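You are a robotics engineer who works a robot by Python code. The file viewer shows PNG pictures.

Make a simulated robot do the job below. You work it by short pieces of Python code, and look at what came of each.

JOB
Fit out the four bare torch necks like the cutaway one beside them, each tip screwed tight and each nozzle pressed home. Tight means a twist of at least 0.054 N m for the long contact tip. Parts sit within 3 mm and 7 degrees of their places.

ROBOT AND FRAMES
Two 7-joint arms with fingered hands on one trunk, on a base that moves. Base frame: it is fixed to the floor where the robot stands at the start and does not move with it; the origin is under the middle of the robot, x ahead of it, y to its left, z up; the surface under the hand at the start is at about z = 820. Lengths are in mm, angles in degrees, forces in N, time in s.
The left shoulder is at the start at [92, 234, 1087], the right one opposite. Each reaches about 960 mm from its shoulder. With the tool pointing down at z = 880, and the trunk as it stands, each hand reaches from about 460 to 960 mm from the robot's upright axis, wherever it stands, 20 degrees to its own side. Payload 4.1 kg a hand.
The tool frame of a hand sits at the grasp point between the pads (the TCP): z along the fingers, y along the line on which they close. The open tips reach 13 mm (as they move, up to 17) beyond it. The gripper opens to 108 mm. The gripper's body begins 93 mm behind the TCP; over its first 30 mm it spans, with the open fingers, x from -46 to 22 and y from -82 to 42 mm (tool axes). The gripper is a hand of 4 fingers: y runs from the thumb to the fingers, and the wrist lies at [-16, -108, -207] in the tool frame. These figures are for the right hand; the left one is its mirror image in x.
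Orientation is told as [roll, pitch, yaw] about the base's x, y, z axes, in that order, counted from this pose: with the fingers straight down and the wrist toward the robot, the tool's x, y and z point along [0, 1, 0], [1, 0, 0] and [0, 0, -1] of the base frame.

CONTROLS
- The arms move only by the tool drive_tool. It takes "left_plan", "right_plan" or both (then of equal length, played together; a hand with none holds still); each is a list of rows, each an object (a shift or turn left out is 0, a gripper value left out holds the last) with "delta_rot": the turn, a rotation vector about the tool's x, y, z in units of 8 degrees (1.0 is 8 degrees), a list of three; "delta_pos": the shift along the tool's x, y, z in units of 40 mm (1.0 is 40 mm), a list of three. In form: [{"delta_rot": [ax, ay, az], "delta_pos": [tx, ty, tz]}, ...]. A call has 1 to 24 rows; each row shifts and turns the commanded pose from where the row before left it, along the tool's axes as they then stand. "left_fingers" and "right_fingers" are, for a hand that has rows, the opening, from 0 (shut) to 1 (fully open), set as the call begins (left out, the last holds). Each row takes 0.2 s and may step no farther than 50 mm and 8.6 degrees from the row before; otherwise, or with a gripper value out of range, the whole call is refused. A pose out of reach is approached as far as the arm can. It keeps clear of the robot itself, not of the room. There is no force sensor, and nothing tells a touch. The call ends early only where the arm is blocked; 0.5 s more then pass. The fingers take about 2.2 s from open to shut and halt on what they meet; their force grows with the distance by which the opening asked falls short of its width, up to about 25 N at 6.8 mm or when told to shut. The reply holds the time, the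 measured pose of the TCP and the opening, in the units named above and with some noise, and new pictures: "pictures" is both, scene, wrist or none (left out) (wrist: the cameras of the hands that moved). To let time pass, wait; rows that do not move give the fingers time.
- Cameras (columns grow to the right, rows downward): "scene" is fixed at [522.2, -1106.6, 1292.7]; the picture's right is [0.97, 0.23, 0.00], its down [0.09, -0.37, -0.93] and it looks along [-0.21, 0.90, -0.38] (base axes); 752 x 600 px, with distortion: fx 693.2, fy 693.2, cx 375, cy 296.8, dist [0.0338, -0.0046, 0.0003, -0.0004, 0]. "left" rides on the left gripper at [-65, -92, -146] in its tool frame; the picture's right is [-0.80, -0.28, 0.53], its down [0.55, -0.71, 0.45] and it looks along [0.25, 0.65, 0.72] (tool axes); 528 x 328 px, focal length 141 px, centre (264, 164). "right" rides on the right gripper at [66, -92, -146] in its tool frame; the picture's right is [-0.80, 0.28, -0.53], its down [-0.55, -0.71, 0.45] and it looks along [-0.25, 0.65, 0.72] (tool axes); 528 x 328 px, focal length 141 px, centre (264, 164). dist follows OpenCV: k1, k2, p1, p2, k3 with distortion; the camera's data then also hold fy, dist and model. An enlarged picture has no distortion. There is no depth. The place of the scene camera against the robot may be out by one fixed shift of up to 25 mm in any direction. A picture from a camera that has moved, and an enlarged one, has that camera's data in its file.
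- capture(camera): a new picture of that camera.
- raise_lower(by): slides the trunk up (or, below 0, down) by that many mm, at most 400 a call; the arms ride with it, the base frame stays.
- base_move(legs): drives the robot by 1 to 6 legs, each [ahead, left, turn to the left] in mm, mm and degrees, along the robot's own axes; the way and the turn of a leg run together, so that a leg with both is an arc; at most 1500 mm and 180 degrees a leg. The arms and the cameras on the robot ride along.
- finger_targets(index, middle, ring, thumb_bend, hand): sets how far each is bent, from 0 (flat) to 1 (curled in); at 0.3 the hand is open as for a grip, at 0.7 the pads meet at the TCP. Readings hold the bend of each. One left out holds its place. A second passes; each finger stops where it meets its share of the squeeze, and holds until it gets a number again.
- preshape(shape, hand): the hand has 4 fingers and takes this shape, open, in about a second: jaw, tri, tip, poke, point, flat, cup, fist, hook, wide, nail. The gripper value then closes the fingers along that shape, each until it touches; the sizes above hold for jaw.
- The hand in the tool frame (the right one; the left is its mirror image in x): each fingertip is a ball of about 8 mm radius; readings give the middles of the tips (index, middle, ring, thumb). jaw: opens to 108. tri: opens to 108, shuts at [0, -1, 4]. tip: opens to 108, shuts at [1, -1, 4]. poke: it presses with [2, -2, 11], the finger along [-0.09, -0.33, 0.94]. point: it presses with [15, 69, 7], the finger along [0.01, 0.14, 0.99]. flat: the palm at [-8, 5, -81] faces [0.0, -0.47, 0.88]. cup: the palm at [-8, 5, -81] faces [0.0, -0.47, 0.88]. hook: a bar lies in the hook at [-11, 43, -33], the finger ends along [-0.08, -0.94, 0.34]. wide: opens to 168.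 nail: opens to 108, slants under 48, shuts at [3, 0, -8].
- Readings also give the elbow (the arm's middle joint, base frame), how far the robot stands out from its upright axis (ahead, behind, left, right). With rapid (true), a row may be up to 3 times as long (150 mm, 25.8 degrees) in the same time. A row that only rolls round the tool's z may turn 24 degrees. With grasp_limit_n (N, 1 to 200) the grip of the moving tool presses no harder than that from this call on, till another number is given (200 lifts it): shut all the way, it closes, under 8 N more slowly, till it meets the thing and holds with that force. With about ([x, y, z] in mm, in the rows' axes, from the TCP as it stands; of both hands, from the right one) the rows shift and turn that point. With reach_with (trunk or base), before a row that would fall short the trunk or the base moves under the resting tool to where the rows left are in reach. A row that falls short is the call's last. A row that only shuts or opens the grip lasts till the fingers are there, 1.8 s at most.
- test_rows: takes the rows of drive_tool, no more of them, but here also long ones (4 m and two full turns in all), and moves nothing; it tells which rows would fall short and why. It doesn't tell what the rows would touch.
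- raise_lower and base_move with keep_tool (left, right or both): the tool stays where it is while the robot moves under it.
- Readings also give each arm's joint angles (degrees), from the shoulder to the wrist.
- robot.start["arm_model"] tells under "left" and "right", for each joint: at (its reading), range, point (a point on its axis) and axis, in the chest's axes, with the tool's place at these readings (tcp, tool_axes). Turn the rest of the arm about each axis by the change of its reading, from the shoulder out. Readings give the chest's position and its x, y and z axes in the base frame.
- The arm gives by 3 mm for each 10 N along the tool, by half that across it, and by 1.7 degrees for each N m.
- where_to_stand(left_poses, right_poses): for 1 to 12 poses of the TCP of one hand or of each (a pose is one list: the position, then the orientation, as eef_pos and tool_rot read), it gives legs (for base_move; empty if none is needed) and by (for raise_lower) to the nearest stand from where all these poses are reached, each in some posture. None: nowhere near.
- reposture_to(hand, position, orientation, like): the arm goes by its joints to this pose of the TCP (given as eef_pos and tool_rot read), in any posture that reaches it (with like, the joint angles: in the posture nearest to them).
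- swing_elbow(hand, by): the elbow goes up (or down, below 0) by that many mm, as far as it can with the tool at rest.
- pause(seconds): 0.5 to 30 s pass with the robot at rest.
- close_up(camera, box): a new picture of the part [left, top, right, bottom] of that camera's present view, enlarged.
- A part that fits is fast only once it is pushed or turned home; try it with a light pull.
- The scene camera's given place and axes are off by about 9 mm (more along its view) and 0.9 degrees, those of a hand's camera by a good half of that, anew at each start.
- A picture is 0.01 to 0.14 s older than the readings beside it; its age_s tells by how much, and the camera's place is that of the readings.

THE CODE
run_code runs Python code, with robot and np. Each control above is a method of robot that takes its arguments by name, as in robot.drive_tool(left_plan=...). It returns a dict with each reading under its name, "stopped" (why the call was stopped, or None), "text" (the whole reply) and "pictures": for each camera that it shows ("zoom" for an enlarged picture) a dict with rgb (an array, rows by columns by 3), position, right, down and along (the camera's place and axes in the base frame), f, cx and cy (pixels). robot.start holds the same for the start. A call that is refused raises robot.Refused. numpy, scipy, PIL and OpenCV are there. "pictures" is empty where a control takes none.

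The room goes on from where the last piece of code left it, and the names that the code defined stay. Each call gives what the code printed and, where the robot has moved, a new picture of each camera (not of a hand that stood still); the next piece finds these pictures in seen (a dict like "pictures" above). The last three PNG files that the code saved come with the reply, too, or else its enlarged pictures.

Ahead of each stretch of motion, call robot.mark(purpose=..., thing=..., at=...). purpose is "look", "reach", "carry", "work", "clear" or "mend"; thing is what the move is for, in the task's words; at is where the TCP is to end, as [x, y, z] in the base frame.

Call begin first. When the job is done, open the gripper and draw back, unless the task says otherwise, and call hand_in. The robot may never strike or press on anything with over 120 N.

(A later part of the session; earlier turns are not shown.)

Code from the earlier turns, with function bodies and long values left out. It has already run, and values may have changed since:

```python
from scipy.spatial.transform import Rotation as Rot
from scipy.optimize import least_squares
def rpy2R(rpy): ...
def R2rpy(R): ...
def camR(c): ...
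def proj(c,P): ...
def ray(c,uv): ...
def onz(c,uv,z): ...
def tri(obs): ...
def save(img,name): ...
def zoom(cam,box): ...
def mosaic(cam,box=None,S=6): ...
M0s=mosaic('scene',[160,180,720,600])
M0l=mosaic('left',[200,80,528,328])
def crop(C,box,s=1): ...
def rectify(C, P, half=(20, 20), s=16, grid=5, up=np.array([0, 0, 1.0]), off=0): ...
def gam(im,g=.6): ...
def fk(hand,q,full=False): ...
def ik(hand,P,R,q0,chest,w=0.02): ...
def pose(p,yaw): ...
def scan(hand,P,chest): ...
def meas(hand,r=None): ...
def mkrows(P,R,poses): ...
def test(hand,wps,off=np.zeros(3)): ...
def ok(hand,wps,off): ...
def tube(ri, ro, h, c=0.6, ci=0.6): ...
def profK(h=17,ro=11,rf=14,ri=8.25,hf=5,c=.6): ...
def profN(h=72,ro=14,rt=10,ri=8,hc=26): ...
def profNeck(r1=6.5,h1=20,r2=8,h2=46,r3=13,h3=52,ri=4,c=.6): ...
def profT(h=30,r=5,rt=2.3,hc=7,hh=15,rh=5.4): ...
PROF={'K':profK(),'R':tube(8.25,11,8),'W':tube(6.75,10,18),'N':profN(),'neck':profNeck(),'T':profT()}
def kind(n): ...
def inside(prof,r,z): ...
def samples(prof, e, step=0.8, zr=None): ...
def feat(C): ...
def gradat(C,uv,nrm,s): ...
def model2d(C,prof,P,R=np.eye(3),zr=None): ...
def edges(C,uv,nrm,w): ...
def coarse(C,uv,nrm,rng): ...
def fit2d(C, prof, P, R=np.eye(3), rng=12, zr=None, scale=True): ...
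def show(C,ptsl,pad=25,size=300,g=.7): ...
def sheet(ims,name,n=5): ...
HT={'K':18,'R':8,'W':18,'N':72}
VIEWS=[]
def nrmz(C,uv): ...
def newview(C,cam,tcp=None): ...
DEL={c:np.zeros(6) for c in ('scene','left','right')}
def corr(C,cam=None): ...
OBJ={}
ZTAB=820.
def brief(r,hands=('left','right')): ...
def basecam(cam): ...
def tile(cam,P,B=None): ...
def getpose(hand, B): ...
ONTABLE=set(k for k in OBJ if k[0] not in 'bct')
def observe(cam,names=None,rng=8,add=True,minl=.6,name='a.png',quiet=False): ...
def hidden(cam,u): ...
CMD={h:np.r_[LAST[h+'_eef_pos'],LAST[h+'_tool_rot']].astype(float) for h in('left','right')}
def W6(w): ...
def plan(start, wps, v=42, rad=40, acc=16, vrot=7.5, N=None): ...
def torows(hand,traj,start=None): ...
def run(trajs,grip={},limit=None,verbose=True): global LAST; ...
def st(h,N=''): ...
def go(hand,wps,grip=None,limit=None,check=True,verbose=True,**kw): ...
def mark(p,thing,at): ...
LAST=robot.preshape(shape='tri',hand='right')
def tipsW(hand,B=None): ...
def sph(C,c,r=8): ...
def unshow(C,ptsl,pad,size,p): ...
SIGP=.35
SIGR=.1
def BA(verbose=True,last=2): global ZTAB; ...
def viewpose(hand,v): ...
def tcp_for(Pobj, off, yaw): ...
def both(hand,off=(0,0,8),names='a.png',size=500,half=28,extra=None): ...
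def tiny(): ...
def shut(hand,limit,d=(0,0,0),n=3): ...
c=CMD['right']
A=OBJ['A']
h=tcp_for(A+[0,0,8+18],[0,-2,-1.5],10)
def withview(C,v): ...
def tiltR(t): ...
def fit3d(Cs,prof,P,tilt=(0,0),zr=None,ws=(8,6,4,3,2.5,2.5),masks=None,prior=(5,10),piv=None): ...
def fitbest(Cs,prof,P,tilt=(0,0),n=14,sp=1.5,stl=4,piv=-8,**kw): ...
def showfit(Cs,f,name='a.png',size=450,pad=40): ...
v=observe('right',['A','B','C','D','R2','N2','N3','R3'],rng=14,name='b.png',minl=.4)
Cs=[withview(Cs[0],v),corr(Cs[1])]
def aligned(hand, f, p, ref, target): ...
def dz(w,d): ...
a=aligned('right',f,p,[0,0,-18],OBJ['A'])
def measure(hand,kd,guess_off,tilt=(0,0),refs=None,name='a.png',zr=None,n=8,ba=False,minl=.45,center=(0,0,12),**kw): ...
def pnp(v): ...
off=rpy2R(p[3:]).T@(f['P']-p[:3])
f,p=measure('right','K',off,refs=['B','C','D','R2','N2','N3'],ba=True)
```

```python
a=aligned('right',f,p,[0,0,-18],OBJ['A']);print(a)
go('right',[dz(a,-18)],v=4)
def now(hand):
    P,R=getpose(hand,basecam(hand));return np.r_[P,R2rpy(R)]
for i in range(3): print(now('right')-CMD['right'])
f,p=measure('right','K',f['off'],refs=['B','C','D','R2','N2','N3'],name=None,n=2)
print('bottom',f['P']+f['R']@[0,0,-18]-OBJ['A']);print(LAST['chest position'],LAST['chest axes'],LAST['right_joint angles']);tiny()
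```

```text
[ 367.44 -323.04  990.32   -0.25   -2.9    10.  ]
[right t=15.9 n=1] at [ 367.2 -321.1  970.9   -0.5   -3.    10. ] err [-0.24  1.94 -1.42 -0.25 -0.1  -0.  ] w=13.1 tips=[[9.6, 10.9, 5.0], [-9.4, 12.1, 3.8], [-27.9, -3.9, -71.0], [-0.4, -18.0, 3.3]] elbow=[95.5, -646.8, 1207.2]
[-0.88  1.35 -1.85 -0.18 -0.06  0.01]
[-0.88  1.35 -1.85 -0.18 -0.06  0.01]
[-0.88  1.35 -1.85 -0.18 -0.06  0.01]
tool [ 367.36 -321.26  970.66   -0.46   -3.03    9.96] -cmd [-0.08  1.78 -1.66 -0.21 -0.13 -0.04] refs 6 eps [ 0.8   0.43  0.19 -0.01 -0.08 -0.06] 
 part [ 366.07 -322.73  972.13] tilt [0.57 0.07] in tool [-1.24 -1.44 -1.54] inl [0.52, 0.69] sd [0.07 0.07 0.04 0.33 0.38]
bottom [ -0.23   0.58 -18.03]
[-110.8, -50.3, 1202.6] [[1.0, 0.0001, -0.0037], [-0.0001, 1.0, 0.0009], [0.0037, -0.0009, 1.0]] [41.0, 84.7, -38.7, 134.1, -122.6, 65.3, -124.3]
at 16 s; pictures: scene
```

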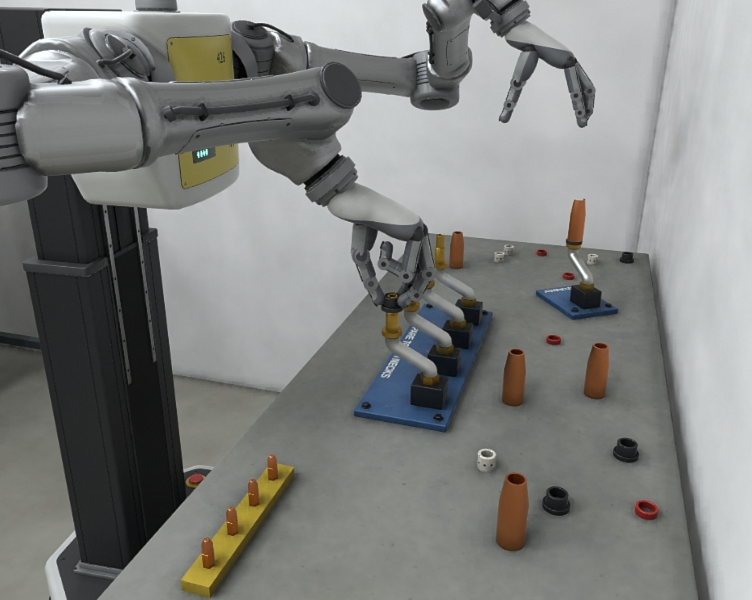

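```python
a=aligned('right',f,p,[0,0,-18],OBJ['A']);a[3:]=CMD['right'][3:];a[:2]=CMD['right'][:2]+[.2,-.6]
go('right',[dz(a,-24),dz(a,-45.5)],v=[5,10],rad=2)
f,p=measure('right','K',f['off'],refs=['B','C','D','R2','N2','N3'],n=2)
print('bottom',f['P']+f['R']@[0,0,-18]-OBJ['A'])
```

```text
[right t=17.2 n=4] at [ 366.5 -323.6  943.4   -0.5   -3.    10. ] err [-1.14  0.04 -1.44 -0.25 -0.1  -0.  ] w=13.0 tips=[[9.6, 10.9, 5.0], [-9.4, 12.1, 3.8], [-27.9, -3.9, -71.0], [-0.4, -18.0, 3.3]] elbow=[94.8, -649.3, 1193.7]
tool [ 367.48 -322.32  943.22   -0.43   -3.      9.95] -cmd [-0.16  1.31 -1.62 -0.18 -0.1  -0.06] refs 4 eps [ 0.46  1.44  1.16  0.03 -0.06  0.05] 
 part [ 366.29 -323.52  944.59] tilt [-0.03 -0.37] in tool [-0.98 -1.31 -1.43] inl [0.43, 0.55] sd [0.07 0.07 0.06 0.41 0.37]
bottom [  0.12  -0.39 -45.57]
at 17 s; pictures: scene, right, a.png
```

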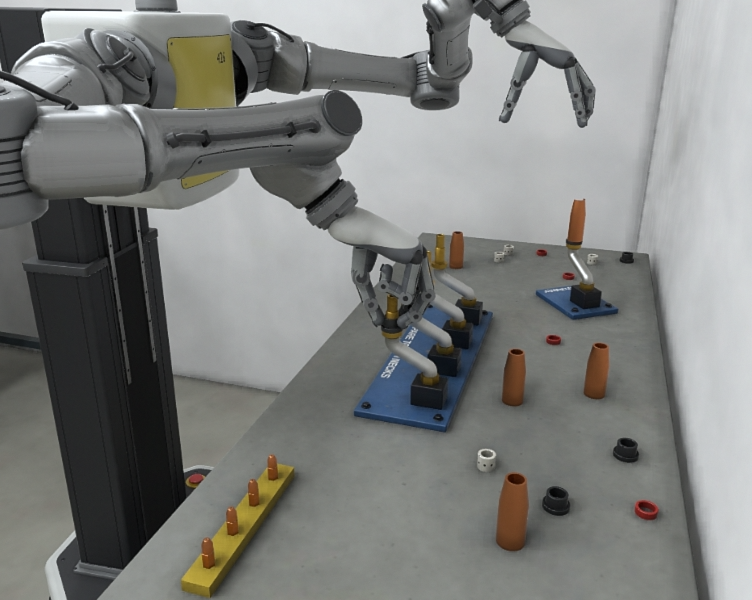

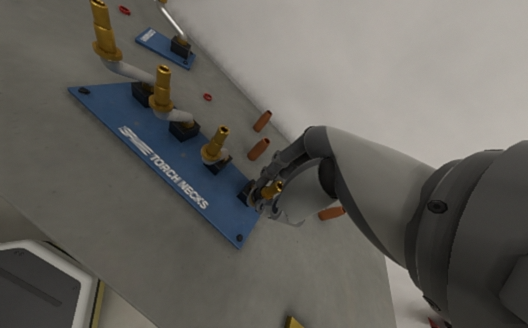

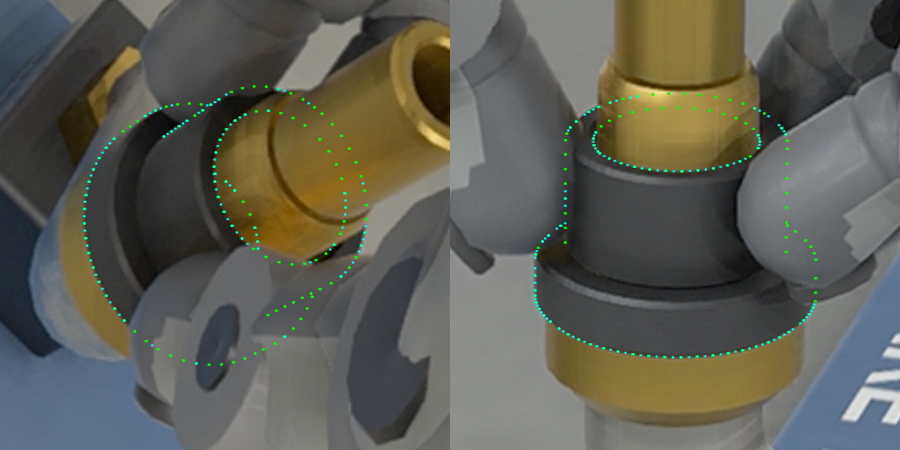

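```python
ONTABLE.discard('K1')
BIAS={'right':np.array([0,1.,-1.5]),'left':np.zeros(3)}
def release(hand,w,thing):
    mark('clear',thing,CMD[hand]);return run({hand:np.array([CMD[hand]])},{hand:w/108},verbose=False)
def intool(p,P): return rpy2R(p[3:]).T@(np.array(P)-p[:3])
def look(hand,refs,ba=True,rng=14,minl=.5,name=None):
    v=observe(hand,refs,rng=rng,name=name,minl=minl,add=ba)
    if ba: BA(False)
    else: pnp(v)
    p=viewpose(hand,v);print('tool',p,'-cmd',p-CMD[hand],'eps',v['eps']);return p
def trim(hand,p,k,off):
    o=intool(p,OBJ[k]);d=rpy2R(p[3:])@(o-np.array(off));print(k,'in tool',o,'trim',d);return d
release('right',42,'black insulator sleeve')
c=CMD['right'].copy();OFFK=[-1,-1.3,-1.5]
g=tcp_for(OBJ['K2']-BIAS['right'],OFFK,-10)
mark('reach','black insulator sleeve',g)
go('right',[np.r_[c[:2],1015,c[3:]],[g[0]-30,g[1]+25,960,-10],g+[0,0,45,0],g],rad=[35,80,30,0],v=[30,42,36,18])
p=look('right',['K2','K3','W1','R1','N3']);d=trim('right',p,'K2',OFFK)
Cs=both('right',half=34)
```

```text
[right t=22.0 n=14] at [ 576.6 -490.3  837.     0.     0.    -9.8] err [ 0.12  0.29 -1.84  0.    0.    0.2 ] w=41.6 tips=[[8.1, 29.3, 3.4], [-9.8, 28.6, 4.1], [-27.6, -7.1, -60.6], [-2.0, -29.8, 3.5]] elbow=[160.8, -606.9, 1117.9]
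right K2:0.87(-1.3,7.6) K3:0.95(-2.5,5.7) W1:1.00(-3.0,13.8) R1:1.00(-1.5,4.9)
tool [ 577.01 -489.91  837.42    0.07    0.03   -9.9 ] -cmd [ 0.53  0.69 -1.43  0.07  0.03  0.1 ] eps [ 0.85 -0.01  0.41 -0.01 -0.02 -0.05]
K2 in tool [-1.03 -2.66 -1.47] trim [-1.34  0.21 -0.03]
at 22 s; pictures: scene, right, a.png
```

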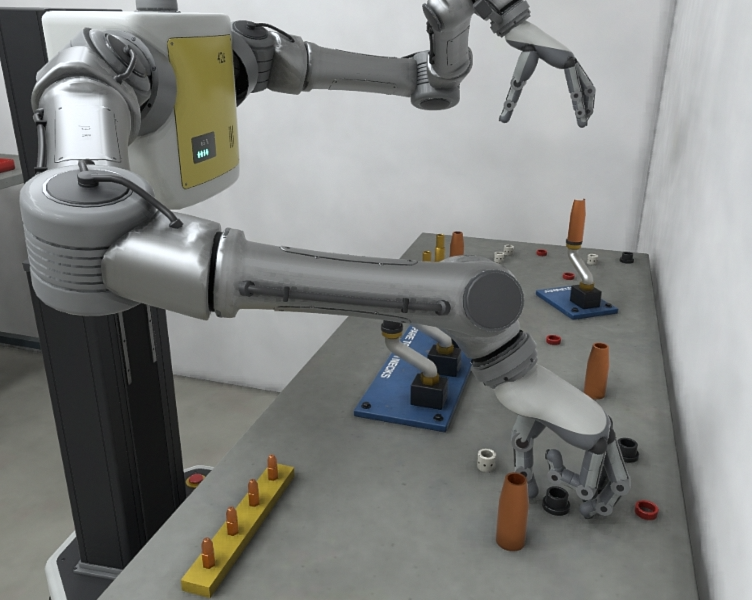

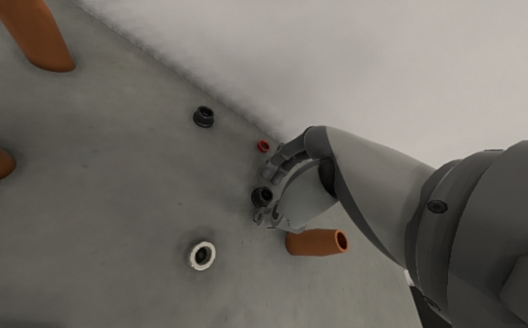

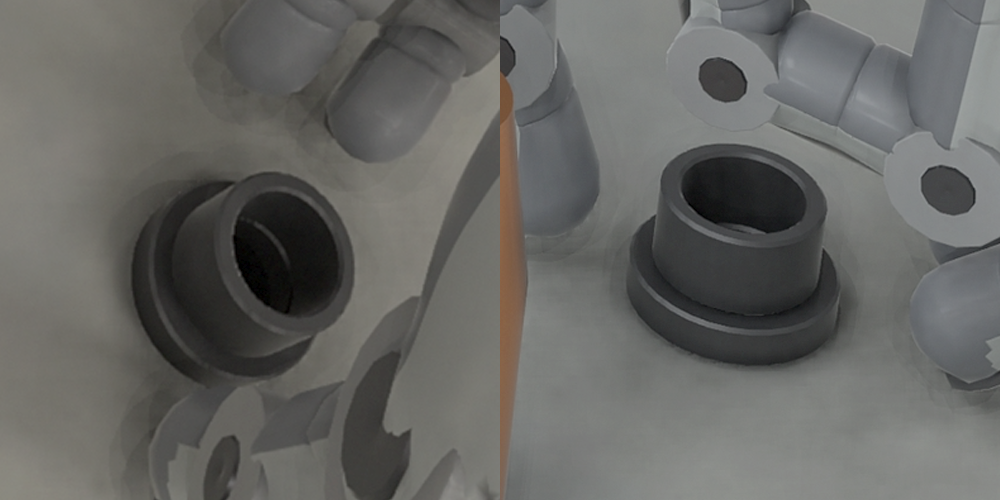

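```python
def hover6(hand,Pobj,off,rpy):
    return np.r_[np.array(Pobj)-BIAS[hand]-rpy2R(rpy)@np.array(off,float),rpy]
def carry(hand,h,thing,lift=70,over=22,final=0):
    c=CMD[hand].copy();mark('carry',thing,dz(h,final))
    u=h[:2]-c[:2];L=np.linalg.norm(u);u/=L
    m=np.r_[h[:2]-u*min(70,L*.45),h[2]+over+8,c[3:]*.15+h[3:]*.85]
    return go(hand,[dz(c,lift),m,dz(h,over),h],rad=[55,60,18,0],v=[35,42,35,14])
shut('right',10,d,n=5)
h=hover6('right',OBJ['B']+[0,0,18+6],[-1.2,-1.5,-1.5],[-.3,-2.5,10])
carry('right',h,'black insulator sleeve',final=-52)
ONTABLE.discard('K2')
f,p=measure('right','K',[-1.2,-1.5,-1.5],refs=['B','C','D','R2','N2','N3','R3'],ba=True)
print('bottom',f['P']+f['R']@[0,0,-18]-OBJ['B'])
```

```text
[right t=23.5 n=5] at [ 575.1 -491.   836.7    0.     0.    -9.8] err [-0.04 -0.61 -2.12  0.    0.    0.2 ] w=15.1 tips=[[8.7, 15.0, 3.8], [-10.0, 15.8, 5.1], [-26.7, -6.9, -61.1], [-0.7, -16.4, 2.8]] elbow=[159.4, -606.5, 1118.7]
[right t=26.6 n=13] at [ 374.1 -232.4  994.1   -0.5   -2.5   10.1] err [-1.25  0.65 -1.97 -0.2   0.    0.1 ] w=14.0 tips=[[9.4, 14.6, 4.9], [-10.3, 14.2, 4.3], [-27.5, -3.8, -70.6], [-0.2, -15.8, 3.1]] elbow=[199.4, -592.7, 1175.6]
right B:0.64(-2.5,3.5) C:0.90(-0.9,3.3) D:0.87(-0.5,3.7) R2:1.00(-1.0,2.1) N2:0.29(7.4,13.5)X N3:0.75(-1.2,2.7) R3:0.98(-0.7,2.3)
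tool [ 374.51 -231.72  994.15   -0.43   -2.46   10.01] -cmd [-0.85  1.33 -1.92 -0.13  0.04  0.01] refs 6 eps [ 0.26  0.18  0.49 -0.01 -0.07  0.01] 
 part [ 375.48 -232.    996.37] tilt [0.44 1.49] in tool [-0.46  1.   -2.17] inl [0.59, 0.68] sd [0.07 0.08 0.04 0.33 0.34]
bottom [1.14 1.76 6.46]
at 27 s; pictures: scene, right, a.png
```

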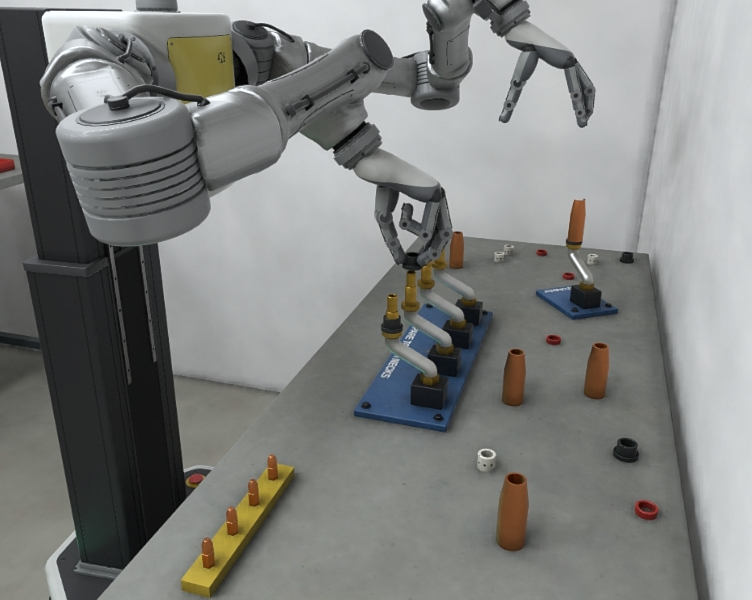

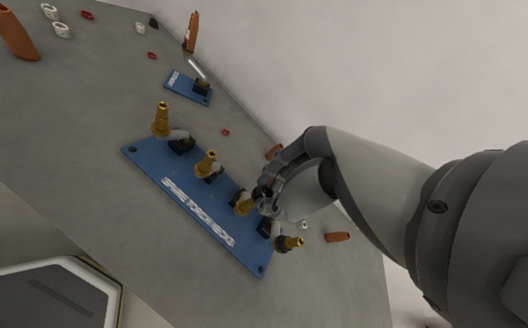

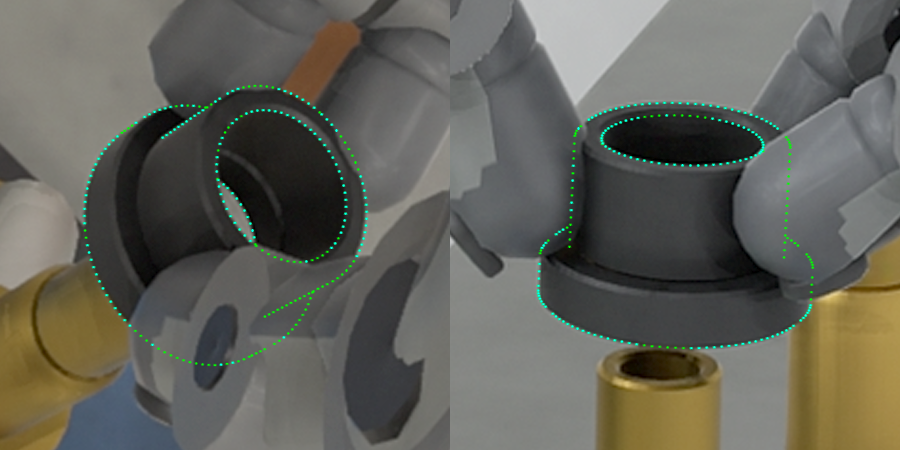

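```python
def bot(f,H,k): 
    b=f['P']+f['R']@[0,0,-H]-OBJ[k];print('bottom rel. neck top',b);return b
def slide_on(hand,kd,k,f,p,seat,refs,mid=-16,name='a.png'):
    H=HT[kd];a=aligned(hand,f,p,[0,0,-H],OBJ[k])
    go(hand,[dz(a,2.5),dz(a,mid)],v=[5,12],rad=2,verbose=False)
    f,p=measure(hand,kd,f['off'],refs=refs,n=3,name=name);b=bot(f,H,k)
    if np.hypot(*b[:2])>2.3 or abs(b[2]-mid)>3 or np.linalg.norm(f['tilt'])>4: raise RuntimeError('look first')
    a=CMD[hand].copy();a[:3]-=b
    go(hand,[dz(a,mid-2.5),dz(a,seat+.4)],v=[4,11],rad=2,verbose=False)
    f,p=measure(hand,kd,f['off'],refs=refs,n=3,name=name);b=bot(f,H,k)
    return f,p
f,p=slide_on('right','K','B',f,p,-46,['C','D','R2','N3','R3'])
```

```text
tool [ 373.53 -232.86  971.57   -1.28   -4.09   10.12] -cmd [-0.27  1.82 -2.02 -0.29 -0.2   0.08] refs 5 eps [-0.37  0.31  0.65  0.06  0.05 -0.01] 
 part [ 374.23 -233.29  973.95] tilt [ 1.31 -0.13] in tool [-0.59  0.78 -2.33] inl [0.56, 0.72] sd [0.07 0.07 0.04 0.32 0.4 ]
bottom rel. neck top [  0.41   0.75 -15.95]
tool [ 373.01 -233.75  942.43   -1.29   -4.07   10.12] -cmd [-0.39  1.69 -1.51 -0.3  -0.19  0.09] refs 5 eps [-0.55 -0.46 -0.15 -0.03 -0.01  0.06] 
 part [ 373.99 -233.92  944.69] tilt [0.84 0.11] in tool [-0.39  1.09 -2.17] inl [0.44, 0.52] sd [0.07 0.07 0.06 0.41 0.4 ]
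bottom rel. neck top [  0.09  -0.03 -45.22]
at 30 s; pictures: scene, right, a.png
```

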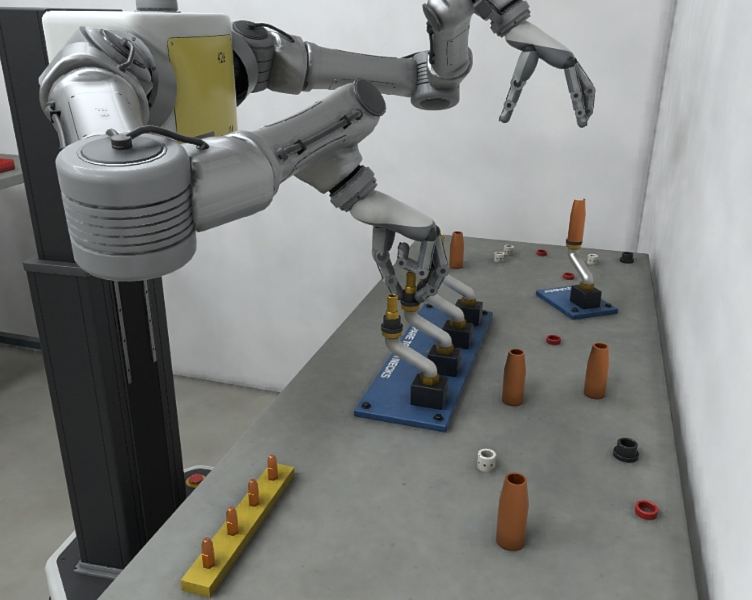

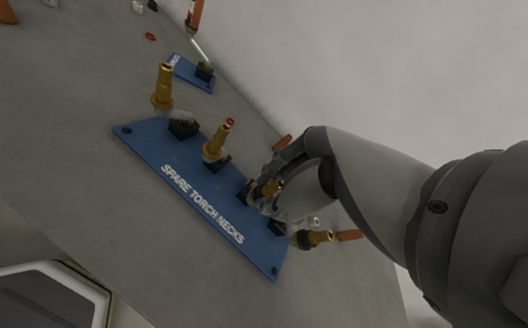

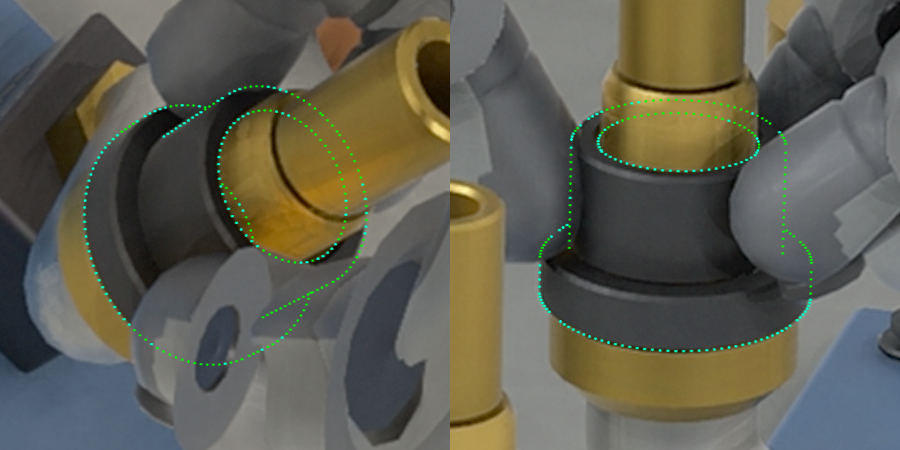

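```python
Cs_=corr(M0s);Cl_=withview(M0l,VIEWS[2])
for a_,b_ in(((2*1456,20),(100,1050)),((2*1432,400),(260,1047))):
    d1=ray(Cs_,a_);d2=ray(Cl_,b_);t=np.linalg.solve(np.array([d1[:2],-d2[:2]]).T,(Cl_['position']-Cs_['position'])[:2]);Pw=Cs_['position']+t[0]*d1
    e0=onz(Cs_,(2*1461,2*222),ZTAB);e1=onz(Cs_,(2*1612,2*1255),ZTAB);u=(e0-e1)/np.linalg.norm(e0-e1);nn=np.array([u[1],-u[0],0])
    print(Pw,'wall beyond table edge',(Pw-e0)@nn)
for k in('K3','R1','K4','W4','N3'):print(k,OBJ[k],'to edge',(e0-OBJ[k])@nn)
tiny()
```

```text
[834.03 909.87 866.1 ] wall beyond table edge 10.328240568559455
[843.27 939.55 673.66] wall beyond table edge 16.98467347056766
K3 [ 654.25 -378.99  838.8 ] to edge 58.157231801360844
R1 [ 663.59 -478.71  828.81] to edge 40.292028999984474
K4 [729.62 342.82 838.86] to edge 45.02583888428608
W4 [659.38 312.19 838.85] to edge 112.37404555526653
N3 [ 628.57 -239.72  892.54] to edge 95.69865791327535
at 30 s; pictures: none, as the robot has not moved
```

```python
BIAS['right']=np.array([0,1.2,-1.7]);OFFK=[-.8,-.5,-1.5]
def reach(hand,k,off,yaw,thing,up=1015,grip=None,back=35,hi=120,pitch=0):
    c=CMD[hand].copy();g=hover6(hand,OBJ[k],off,[0,pitch,yaw]);mark('reach',thing,g)
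    u=g[:2]-c[:2];u/=np.linalg.norm(u)
    go(hand,[np.r_[c[:2],up,c[3:]],np.r_[g[:2]-u*back,g[2]+hi,g[3:]],dz(g,45),g],rad=[35,80,30,0],v=[30,42,36,18],grip=grip)
release('right',42,'black insulator sleeve')
reach('right','K3',OFFK,-35,'black insulator sleeve')
p=look('right',['K3','R1','N3','N1']);d=trim('right',p,'K3',OFFK)
Cs=both('right',half=60)
```

```text
[right t=34.9 n=15] at [ 654.9 -379.1  836.4    0.    -0.1  -34.9] err [-0.22  0.72 -2.6   0.   -0.1   0.1 ] w=41.1 tips=[[8.8, 27.6, 5.5], [-10.0, 28.3, 3.9], [-27.1, -8.1, -60.9], [-2.1, -29.6, 3.7]] elbow=[266.8, -502.5, 1097.9]
right K3:0.87(-3.1,0.8) R1:0.00(14.0,14.0)X N1:0.53(-5.8,-1.0)
tool [ 655.06 -378.28  837.04    0.02   -0.11  -34.94] -cmd [-0.05  1.54 -1.97  0.02 -0.11  0.06] eps [ 0.   -0.18  0.4  -0.05  0.02 -0.05]
K3 in tool [-0.71 -0.23 -1.62] trim [ 0.27 -0.08  0.12]
at 35 s; pictures: scene, right, a.png
```

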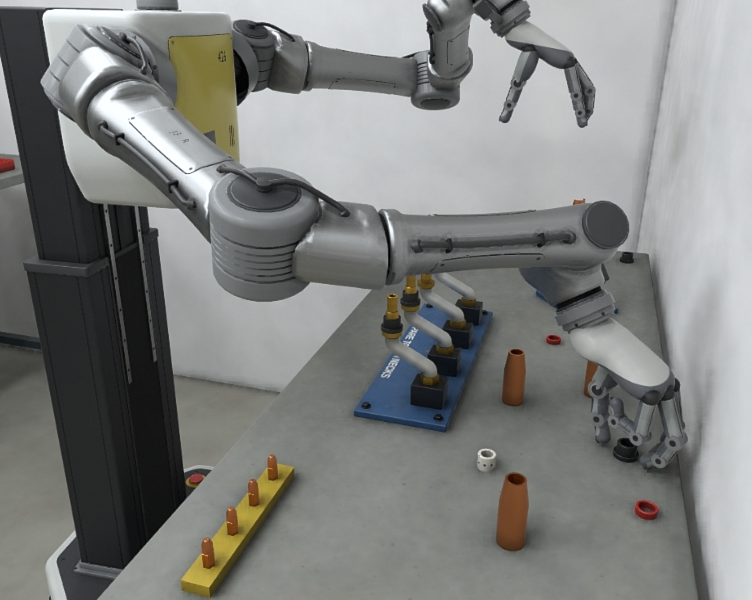

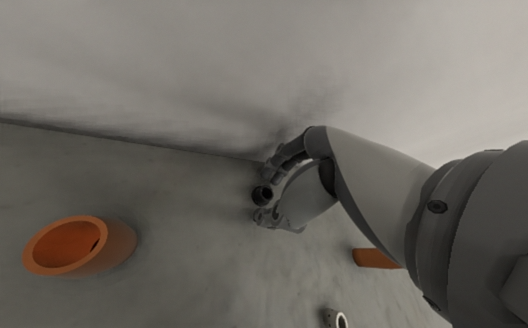

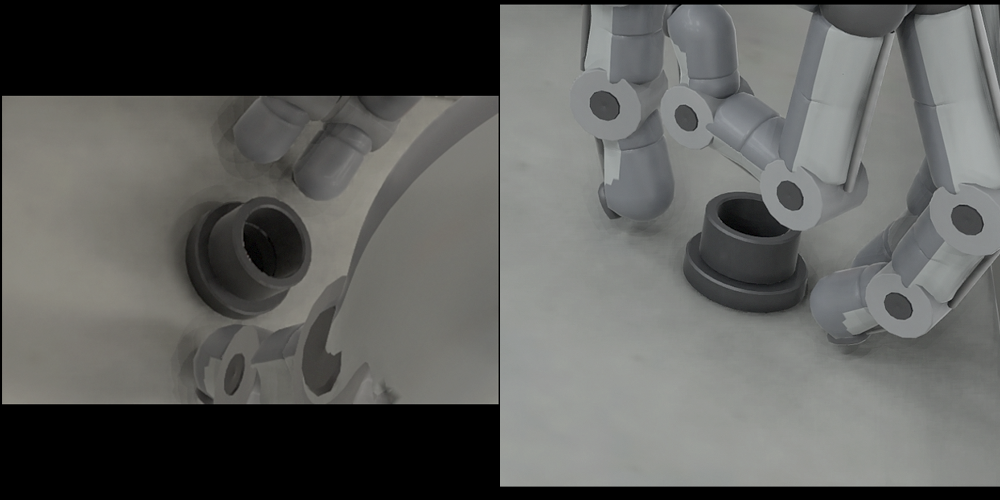

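```python
def grab(hand,limit,d,n=5):
    if np.linalg.norm(d)<.6: return run({hand:np.array([CMD[hand]])},{hand:0},limit)
    return shut(hand,limit,d,n)
grab('right',10,d);ONTABLE.discard('K3')
h=hover6('right',OBJ['C']+[0,0,18+6],[-.8,0,-1.9],[-.3,-3.3,15])
carry('right',h,'black insulator sleeve',final=-52)
f,p=measure('right','K',[-.8,0,-1.9],refs=['A','C','D','R2','N3','R3','W2','N4'],ba=True);b=bot(f,18,'C')
```

```text
[right t=36.4 n=1] at [ 654.8 -379.5  836.8    0.    -0.1  -34.9] err [-0.32  0.32 -2.2   0.   -0.1   0.1 ] w=14.1 tips=[[10.2, 12.3, 5.6], [-10.2, 13.3, 4.4], [-27.1, -8.1, -60.9], [-1.2, -19.6, 3.0]] elbow=[266.8, -502.5, 1097.9]
[right t=39.6 n=14] at [ 380.2 -141.7  993.5   -0.4   -3.7   15. ] err [-1.33  2.54 -2.18 -0.1  -0.4   0.  ] w=12.9 tips=[[10.2, 12.3, 5.6], [-9.6, 13.1, 4.7], [-26.5, -4.7, -71.2], [-0.5, -17.1, 2.7]] elbow=[274.1, -515.2, 1150.2]
right A:0.71(0.7,-5.2) C:0.59(2.7,-2.8) D:0.86(4.1,-2.2) R2:1.00(2.0,-0.9) N3:0.07(-1.1,11.2)X R3:0.98(3.1,-0.3) W2:1.00(5.3,0.2) N4:0.87(8.2,0.3)
tool [ 380.5  -141.96  993.28   -0.42   -3.71   15.07] -cmd [-1.03  2.28 -2.4  -0.12 -0.41  0.07] refs 7 eps [-0.63  0.11 -0.14 -0.01  0.03  0.04] 
 part [ 379.74 -141.45  995.06] tilt [-0.66 -0.02] in tool [ 0.68 -0.49 -1.83] inl [0.61, 0.68] sd [0.08 0.08 0.05 0.35 0.34]
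bottom rel. neck top [-2.48  2.02  5.22]
at 40 s; pictures: scene, right, a.png
```

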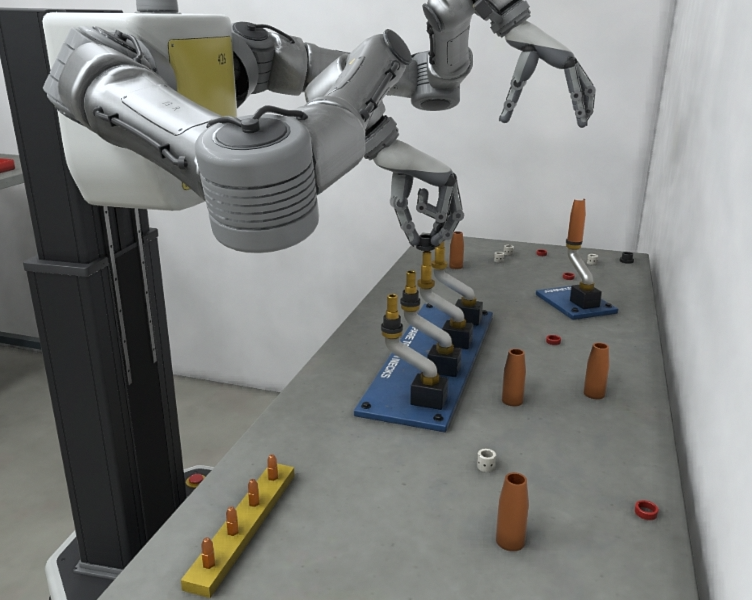

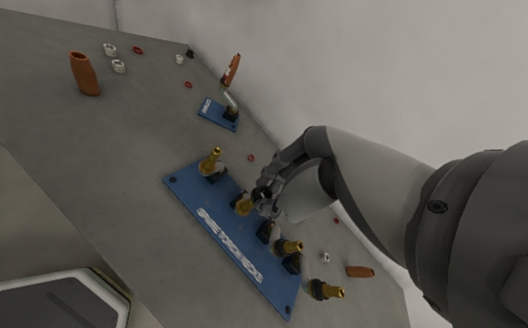

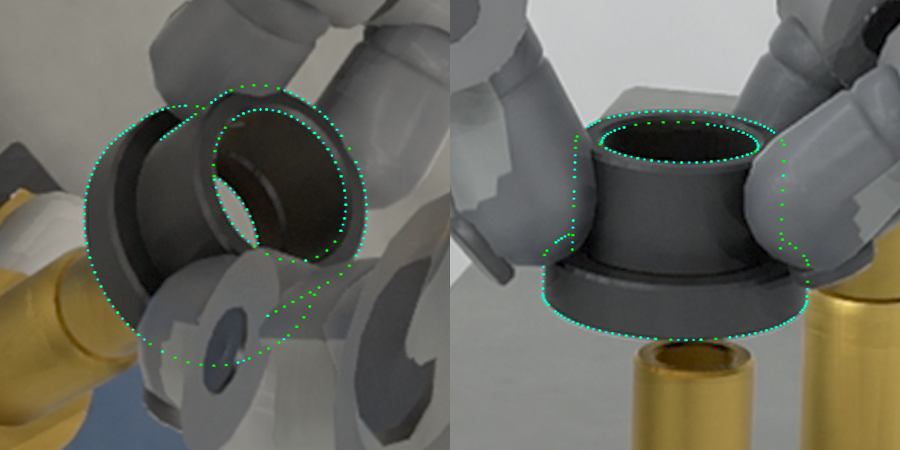

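```python
f,p=slide_on('right','K','C',f,p,-46,['A','D','R2','R3','W2','N4'])
```

```text
tool [ 383.54 -145.08  970.88    0.14   -3.61   15.03] -cmd [-0.48  1.37 -3.57 -0.21 -0.16  0.06] refs 6 eps [-0.58 -0.27  0.6   0.03  0.    0.13] 
 part [ 382.64 -145.02  972.72] tilt [1.49 0.25] in tool [ 0.29 -0.74 -1.88] inl [0.59, 0.66] sd [0.08 0.07 0.05 0.35 0.43]
bottom rel. neck top [  0.34  -0.87 -17.12]
tool [ 383.36 -144.17  944.06    0.11   -3.6    15.05] -cmd [-0.33  1.41 -1.92 -0.23 -0.15  0.08] refs 6 eps [ 0.13  0.28  0.49  0.06 -0.02  0.05] 
 part [ 382.48 -143.89  945.9 ] tilt [1.78 0.53] in tool [ 0.49 -0.66 -1.89] inl [0.48, 0.59] sd [0.08 0.07 0.06 0.39 0.45]
bottom rel. neck top [  0.09   0.34 -43.93]
at 42 s; pictures: scene, right, a.png
```

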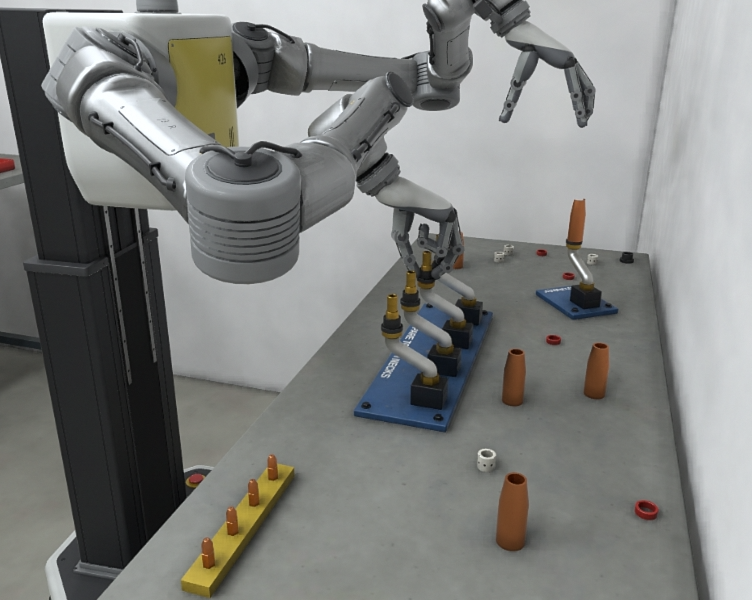

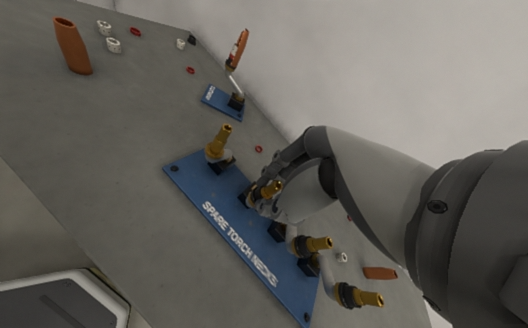

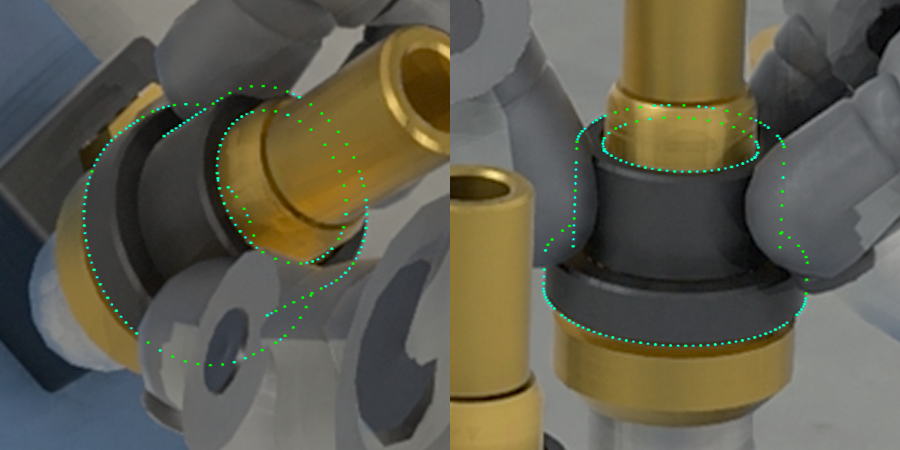

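```python
release('right',42,'black insulator sleeve')
c=CMD['right'].copy();R2=OBJ['R2']
go('right',[np.r_[c[:2],1010,c[3:]],[c[0]+70,c[1]+20,1005,15]],rad=30,v=[30,40])
mark('reach','red ring',R2)
LAST=robot.preshape(shape='nail',hand='right');st('right')
g=hover6('right',R2,[0,0,0],[0,0,15])
go('right',[dz(g,110)-[15,5,0,0,0,0],dz(g,35)],rad=70,v=[42,25],grip=34/108)
p=look('right',['R2','N3','R3','W4','R1'])
Cs=both('right',off=(0,0,5),half=55)
```

```text
[right t=45.0 n=6] at [ 451.7 -125.2 1003.7   -0.2   -0.2   15.1] err [-1.98  0.37 -1.3  -0.2  -0.2   0.1 ] w=40.8 tips=[[9.5, 29.3, 5.5], [-9.3, 28.6, 6.0], [-27.0, -7.3, -59.6], [-2.5, -28.4, 2.1]] elbow=[291.0, -493.3, 1162.0]
[right t=45.9 n=] at [ 451.7 -125.3 1003.6   -0.1   -0.4   15. ] err [-1.98  0.27 -1.4  -0.1  -0.4   0.  ] w=101.1 tips=[[1.3, 60.4, 3.3], [-8.8, -4.2, -45.3], [-27.0, -7.3, -59.6], [-7.6, -60.1, 1.7]] elbow=[291.0, -493.3, 1162.0]
[right t=48.8 n=8] at [578.2 -89.4 865.3  -0.2  -0.4  15. ] err [ 0.37 -0.11 -0.14 -0.2  -0.4   0.  ] w=34.4 tips=[[1.8, 25.4, -8.1], [-8.4, -4.0, -50.8], [-27.0, -7.4, -60.0], [-0.7, -24.9, -9.8]] elbow=[312.1, -426.6, 1099.7]
right R2:0.98(5.4,3.5) N3:0.78(4.6,5.1) R3:0.99(3.9,1.8) R1:1.00(7.3,4.6)
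tool [578.13 -89.95 865.13  -0.12  -0.26  14.98] -cmd [ 0.31 -0.66 -0.31 -0.12 -0.26 -0.02] eps [ 0.15  0.7  -0.54  0.05  0.06  0.03]
at 49 s; pictures: scene, right, a.png
```

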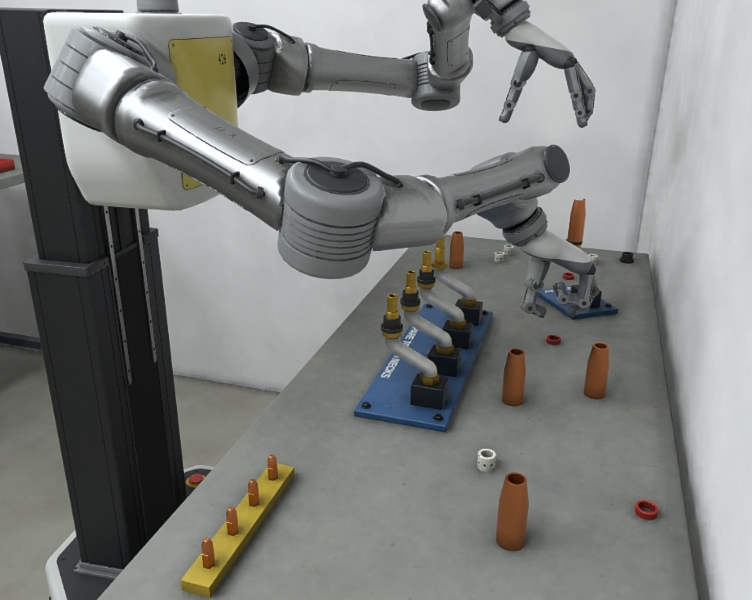

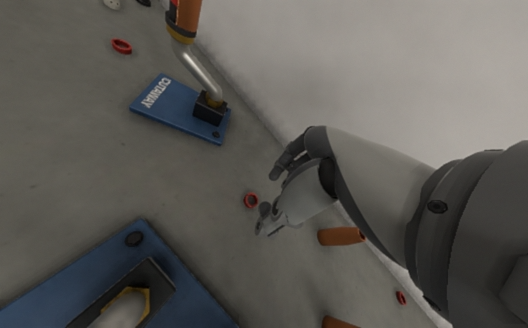

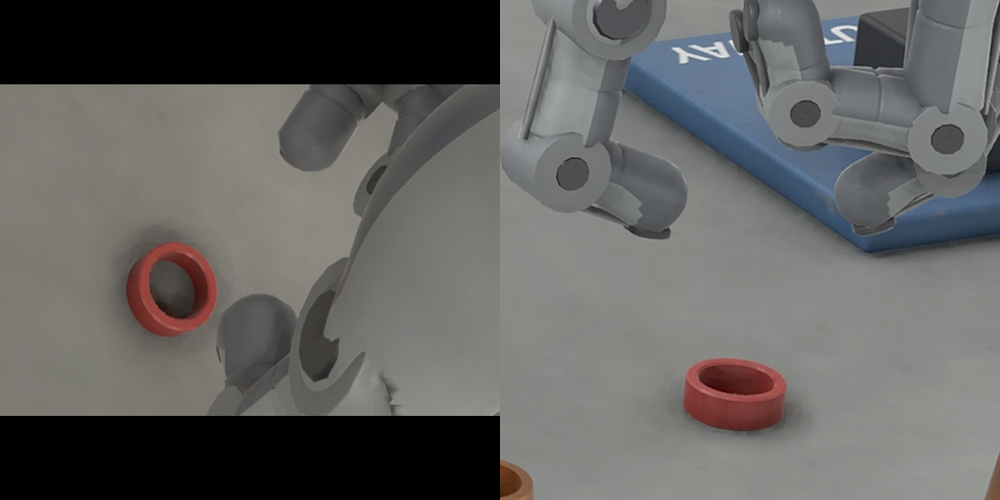

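```python
print(LAST['right_bend'],ZTAB)
OFFR=[1.3,0,-6.3]
d=trim('right',p,'R2',OFFR);g=CMD['right'].copy();g[:3]+=d;g[3:5]+=[.12,.2]
go('right',[dz(g,10),g],v=[18,7],rad=5)
p=look('right',['R2','N3','R3','R1']);d=trim('right',p,'R2',OFFR)
Cs=both('right',off=(0,0,-8),half=40)
```

```text
[0.65, 0.93, 0.95, 0.3] 820.8569019351302
R2 in tool [ 1.13  0.14 36.26] trim [  0.39  -0.17 -42.56]
[right t=50.0 n=4] at [577.7 -88.  822.2  -0.1  -0.1  15. ] err [-0.52  1.46 -0.68 -0.22 -0.3   0.  ] w=34.4 tips=[[1.8, 25.4, -8.1], [-8.4, -4.0, -50.8], [-27.0, -7.4, -60.0], [-0.7, -24.9, -9.8]] elbow=[307.8, -416.5, 1075.8]
right R2:0.99(1.7,2.9) N3:0.42(-2.4,3.6)X R3:0.98(3.0,3.6) R1:0.47(-0.5,2.9)X
tool [577.7  -88.79 821.83  -0.08  -0.17  14.97] -cmd [-0.51  0.67 -1.05 -0.2  -0.37 -0.03] eps [ 0.11  0.44  0.09  0.02 -0.    0.04]
R2 in tool [-0.46  0.44 -7.03] trim [ 0.88 -1.59  0.73]
at 50 s; pictures: scene, right, a.png
```

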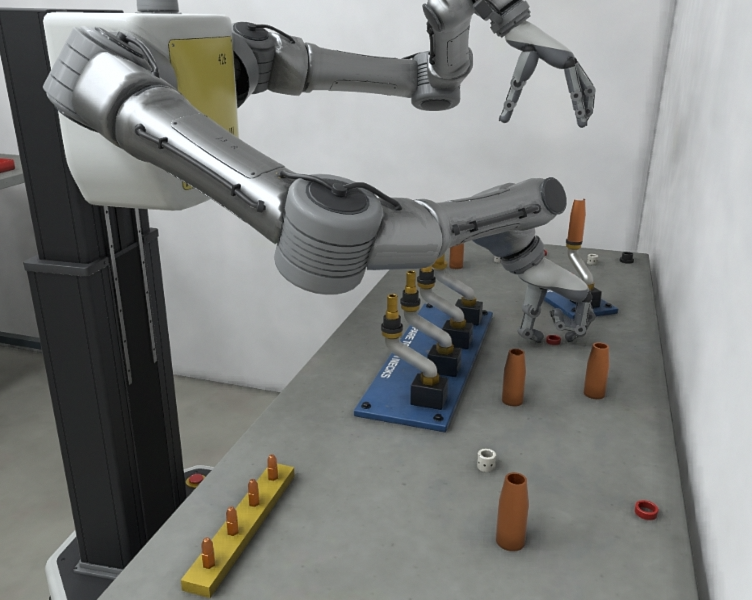

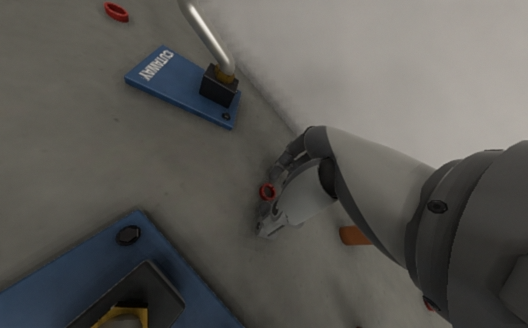

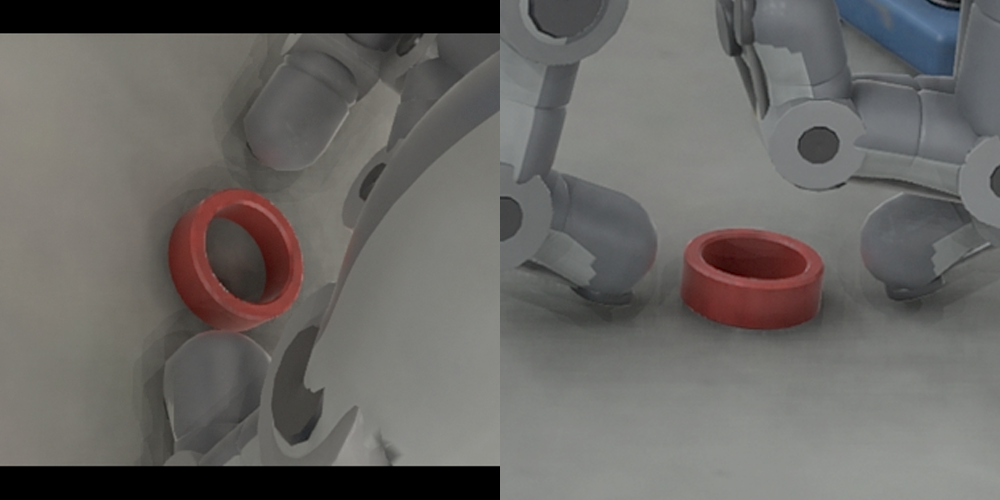

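```python
d[2]=0
shut('right',5,d,n=6)
Cs=both('right',off=(0,0,-8),half=30)
```

```text
[right t=51.6 n=6] at [577.9 -90.  821.8  -0.1  -0.1  15. ] err [-1.2   1.05 -1.08 -0.22 -0.3   0.  ] w=17.3 tips=[[1.6, 15.1, -8.0], [-9.4, -4.4, -58.3], [-27.4, -7.4, -65.8], [0.4, -17.7, -9.3]] elbow=[307.8, -418.9, 1077.4]
at 52 s; pictures: scene, right, a.png
```

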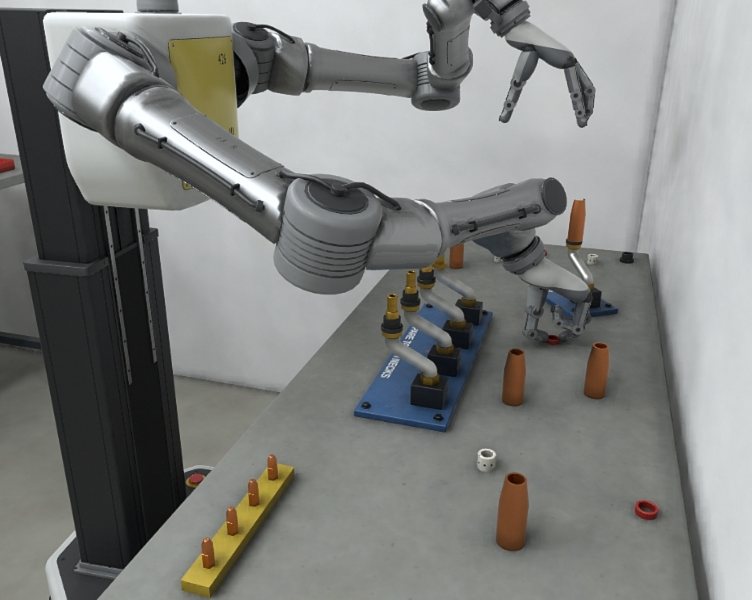

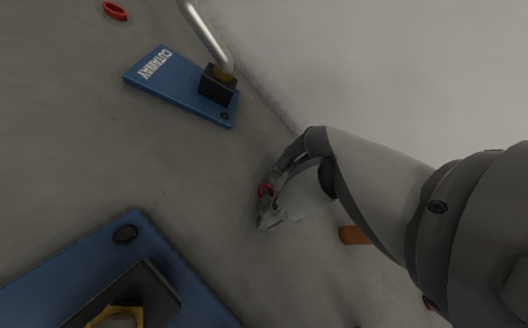

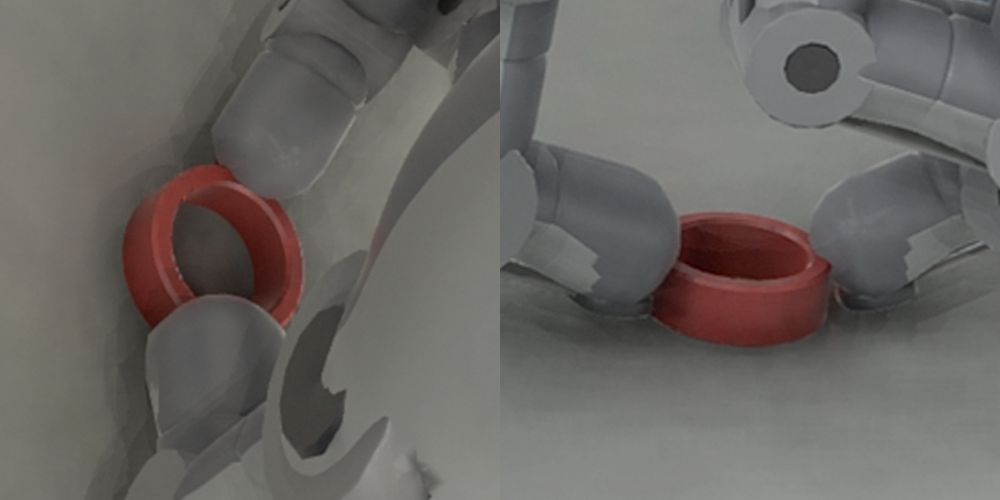

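```python
ONTABLE.discard('R2')
mark('carry','red ring',OBJ['B']+[0,0,-22])
go('right',[dz(CMD['right'],24)],v=8)
f,p=measure('right','R',[1,-1,-7],refs=['R3','N3','R1'],center=(0,0,-4),piv=-4)
```

```text
[right t=52.7 n=4] at [579.5 -91.1 844.4  -0.1  -0.1  15. ] err [ 0.4  -0.05 -2.48 -0.22 -0.3   0.  ] w=15.5 tips=[[1.5, 14.3, -8.6], [-8.7, -3.1, -60.4], [-27.1, -5.6, -68.8], [1.1, -16.5, -9.2]] elbow=[309.1, -425.7, 1089.2]
tool [579.51 -91.14 844.62  -0.1   -0.16  14.96] -cmd [ 0.41 -0.09 -2.26 -0.22 -0.36 -0.04] refs 3 eps [-0.81 -0.14  0.62 -0.    0.03 -0.05] 
 part [577.5  -90.23 850.06] tilt [  1.5  -14.52] in tool [ 1.38 -1.7  -5.44] inl [0.66, 0.68] sd [0.07 0.06 0.06 0.42 0.55]
at 53 s; pictures: scene, right, a.png
```

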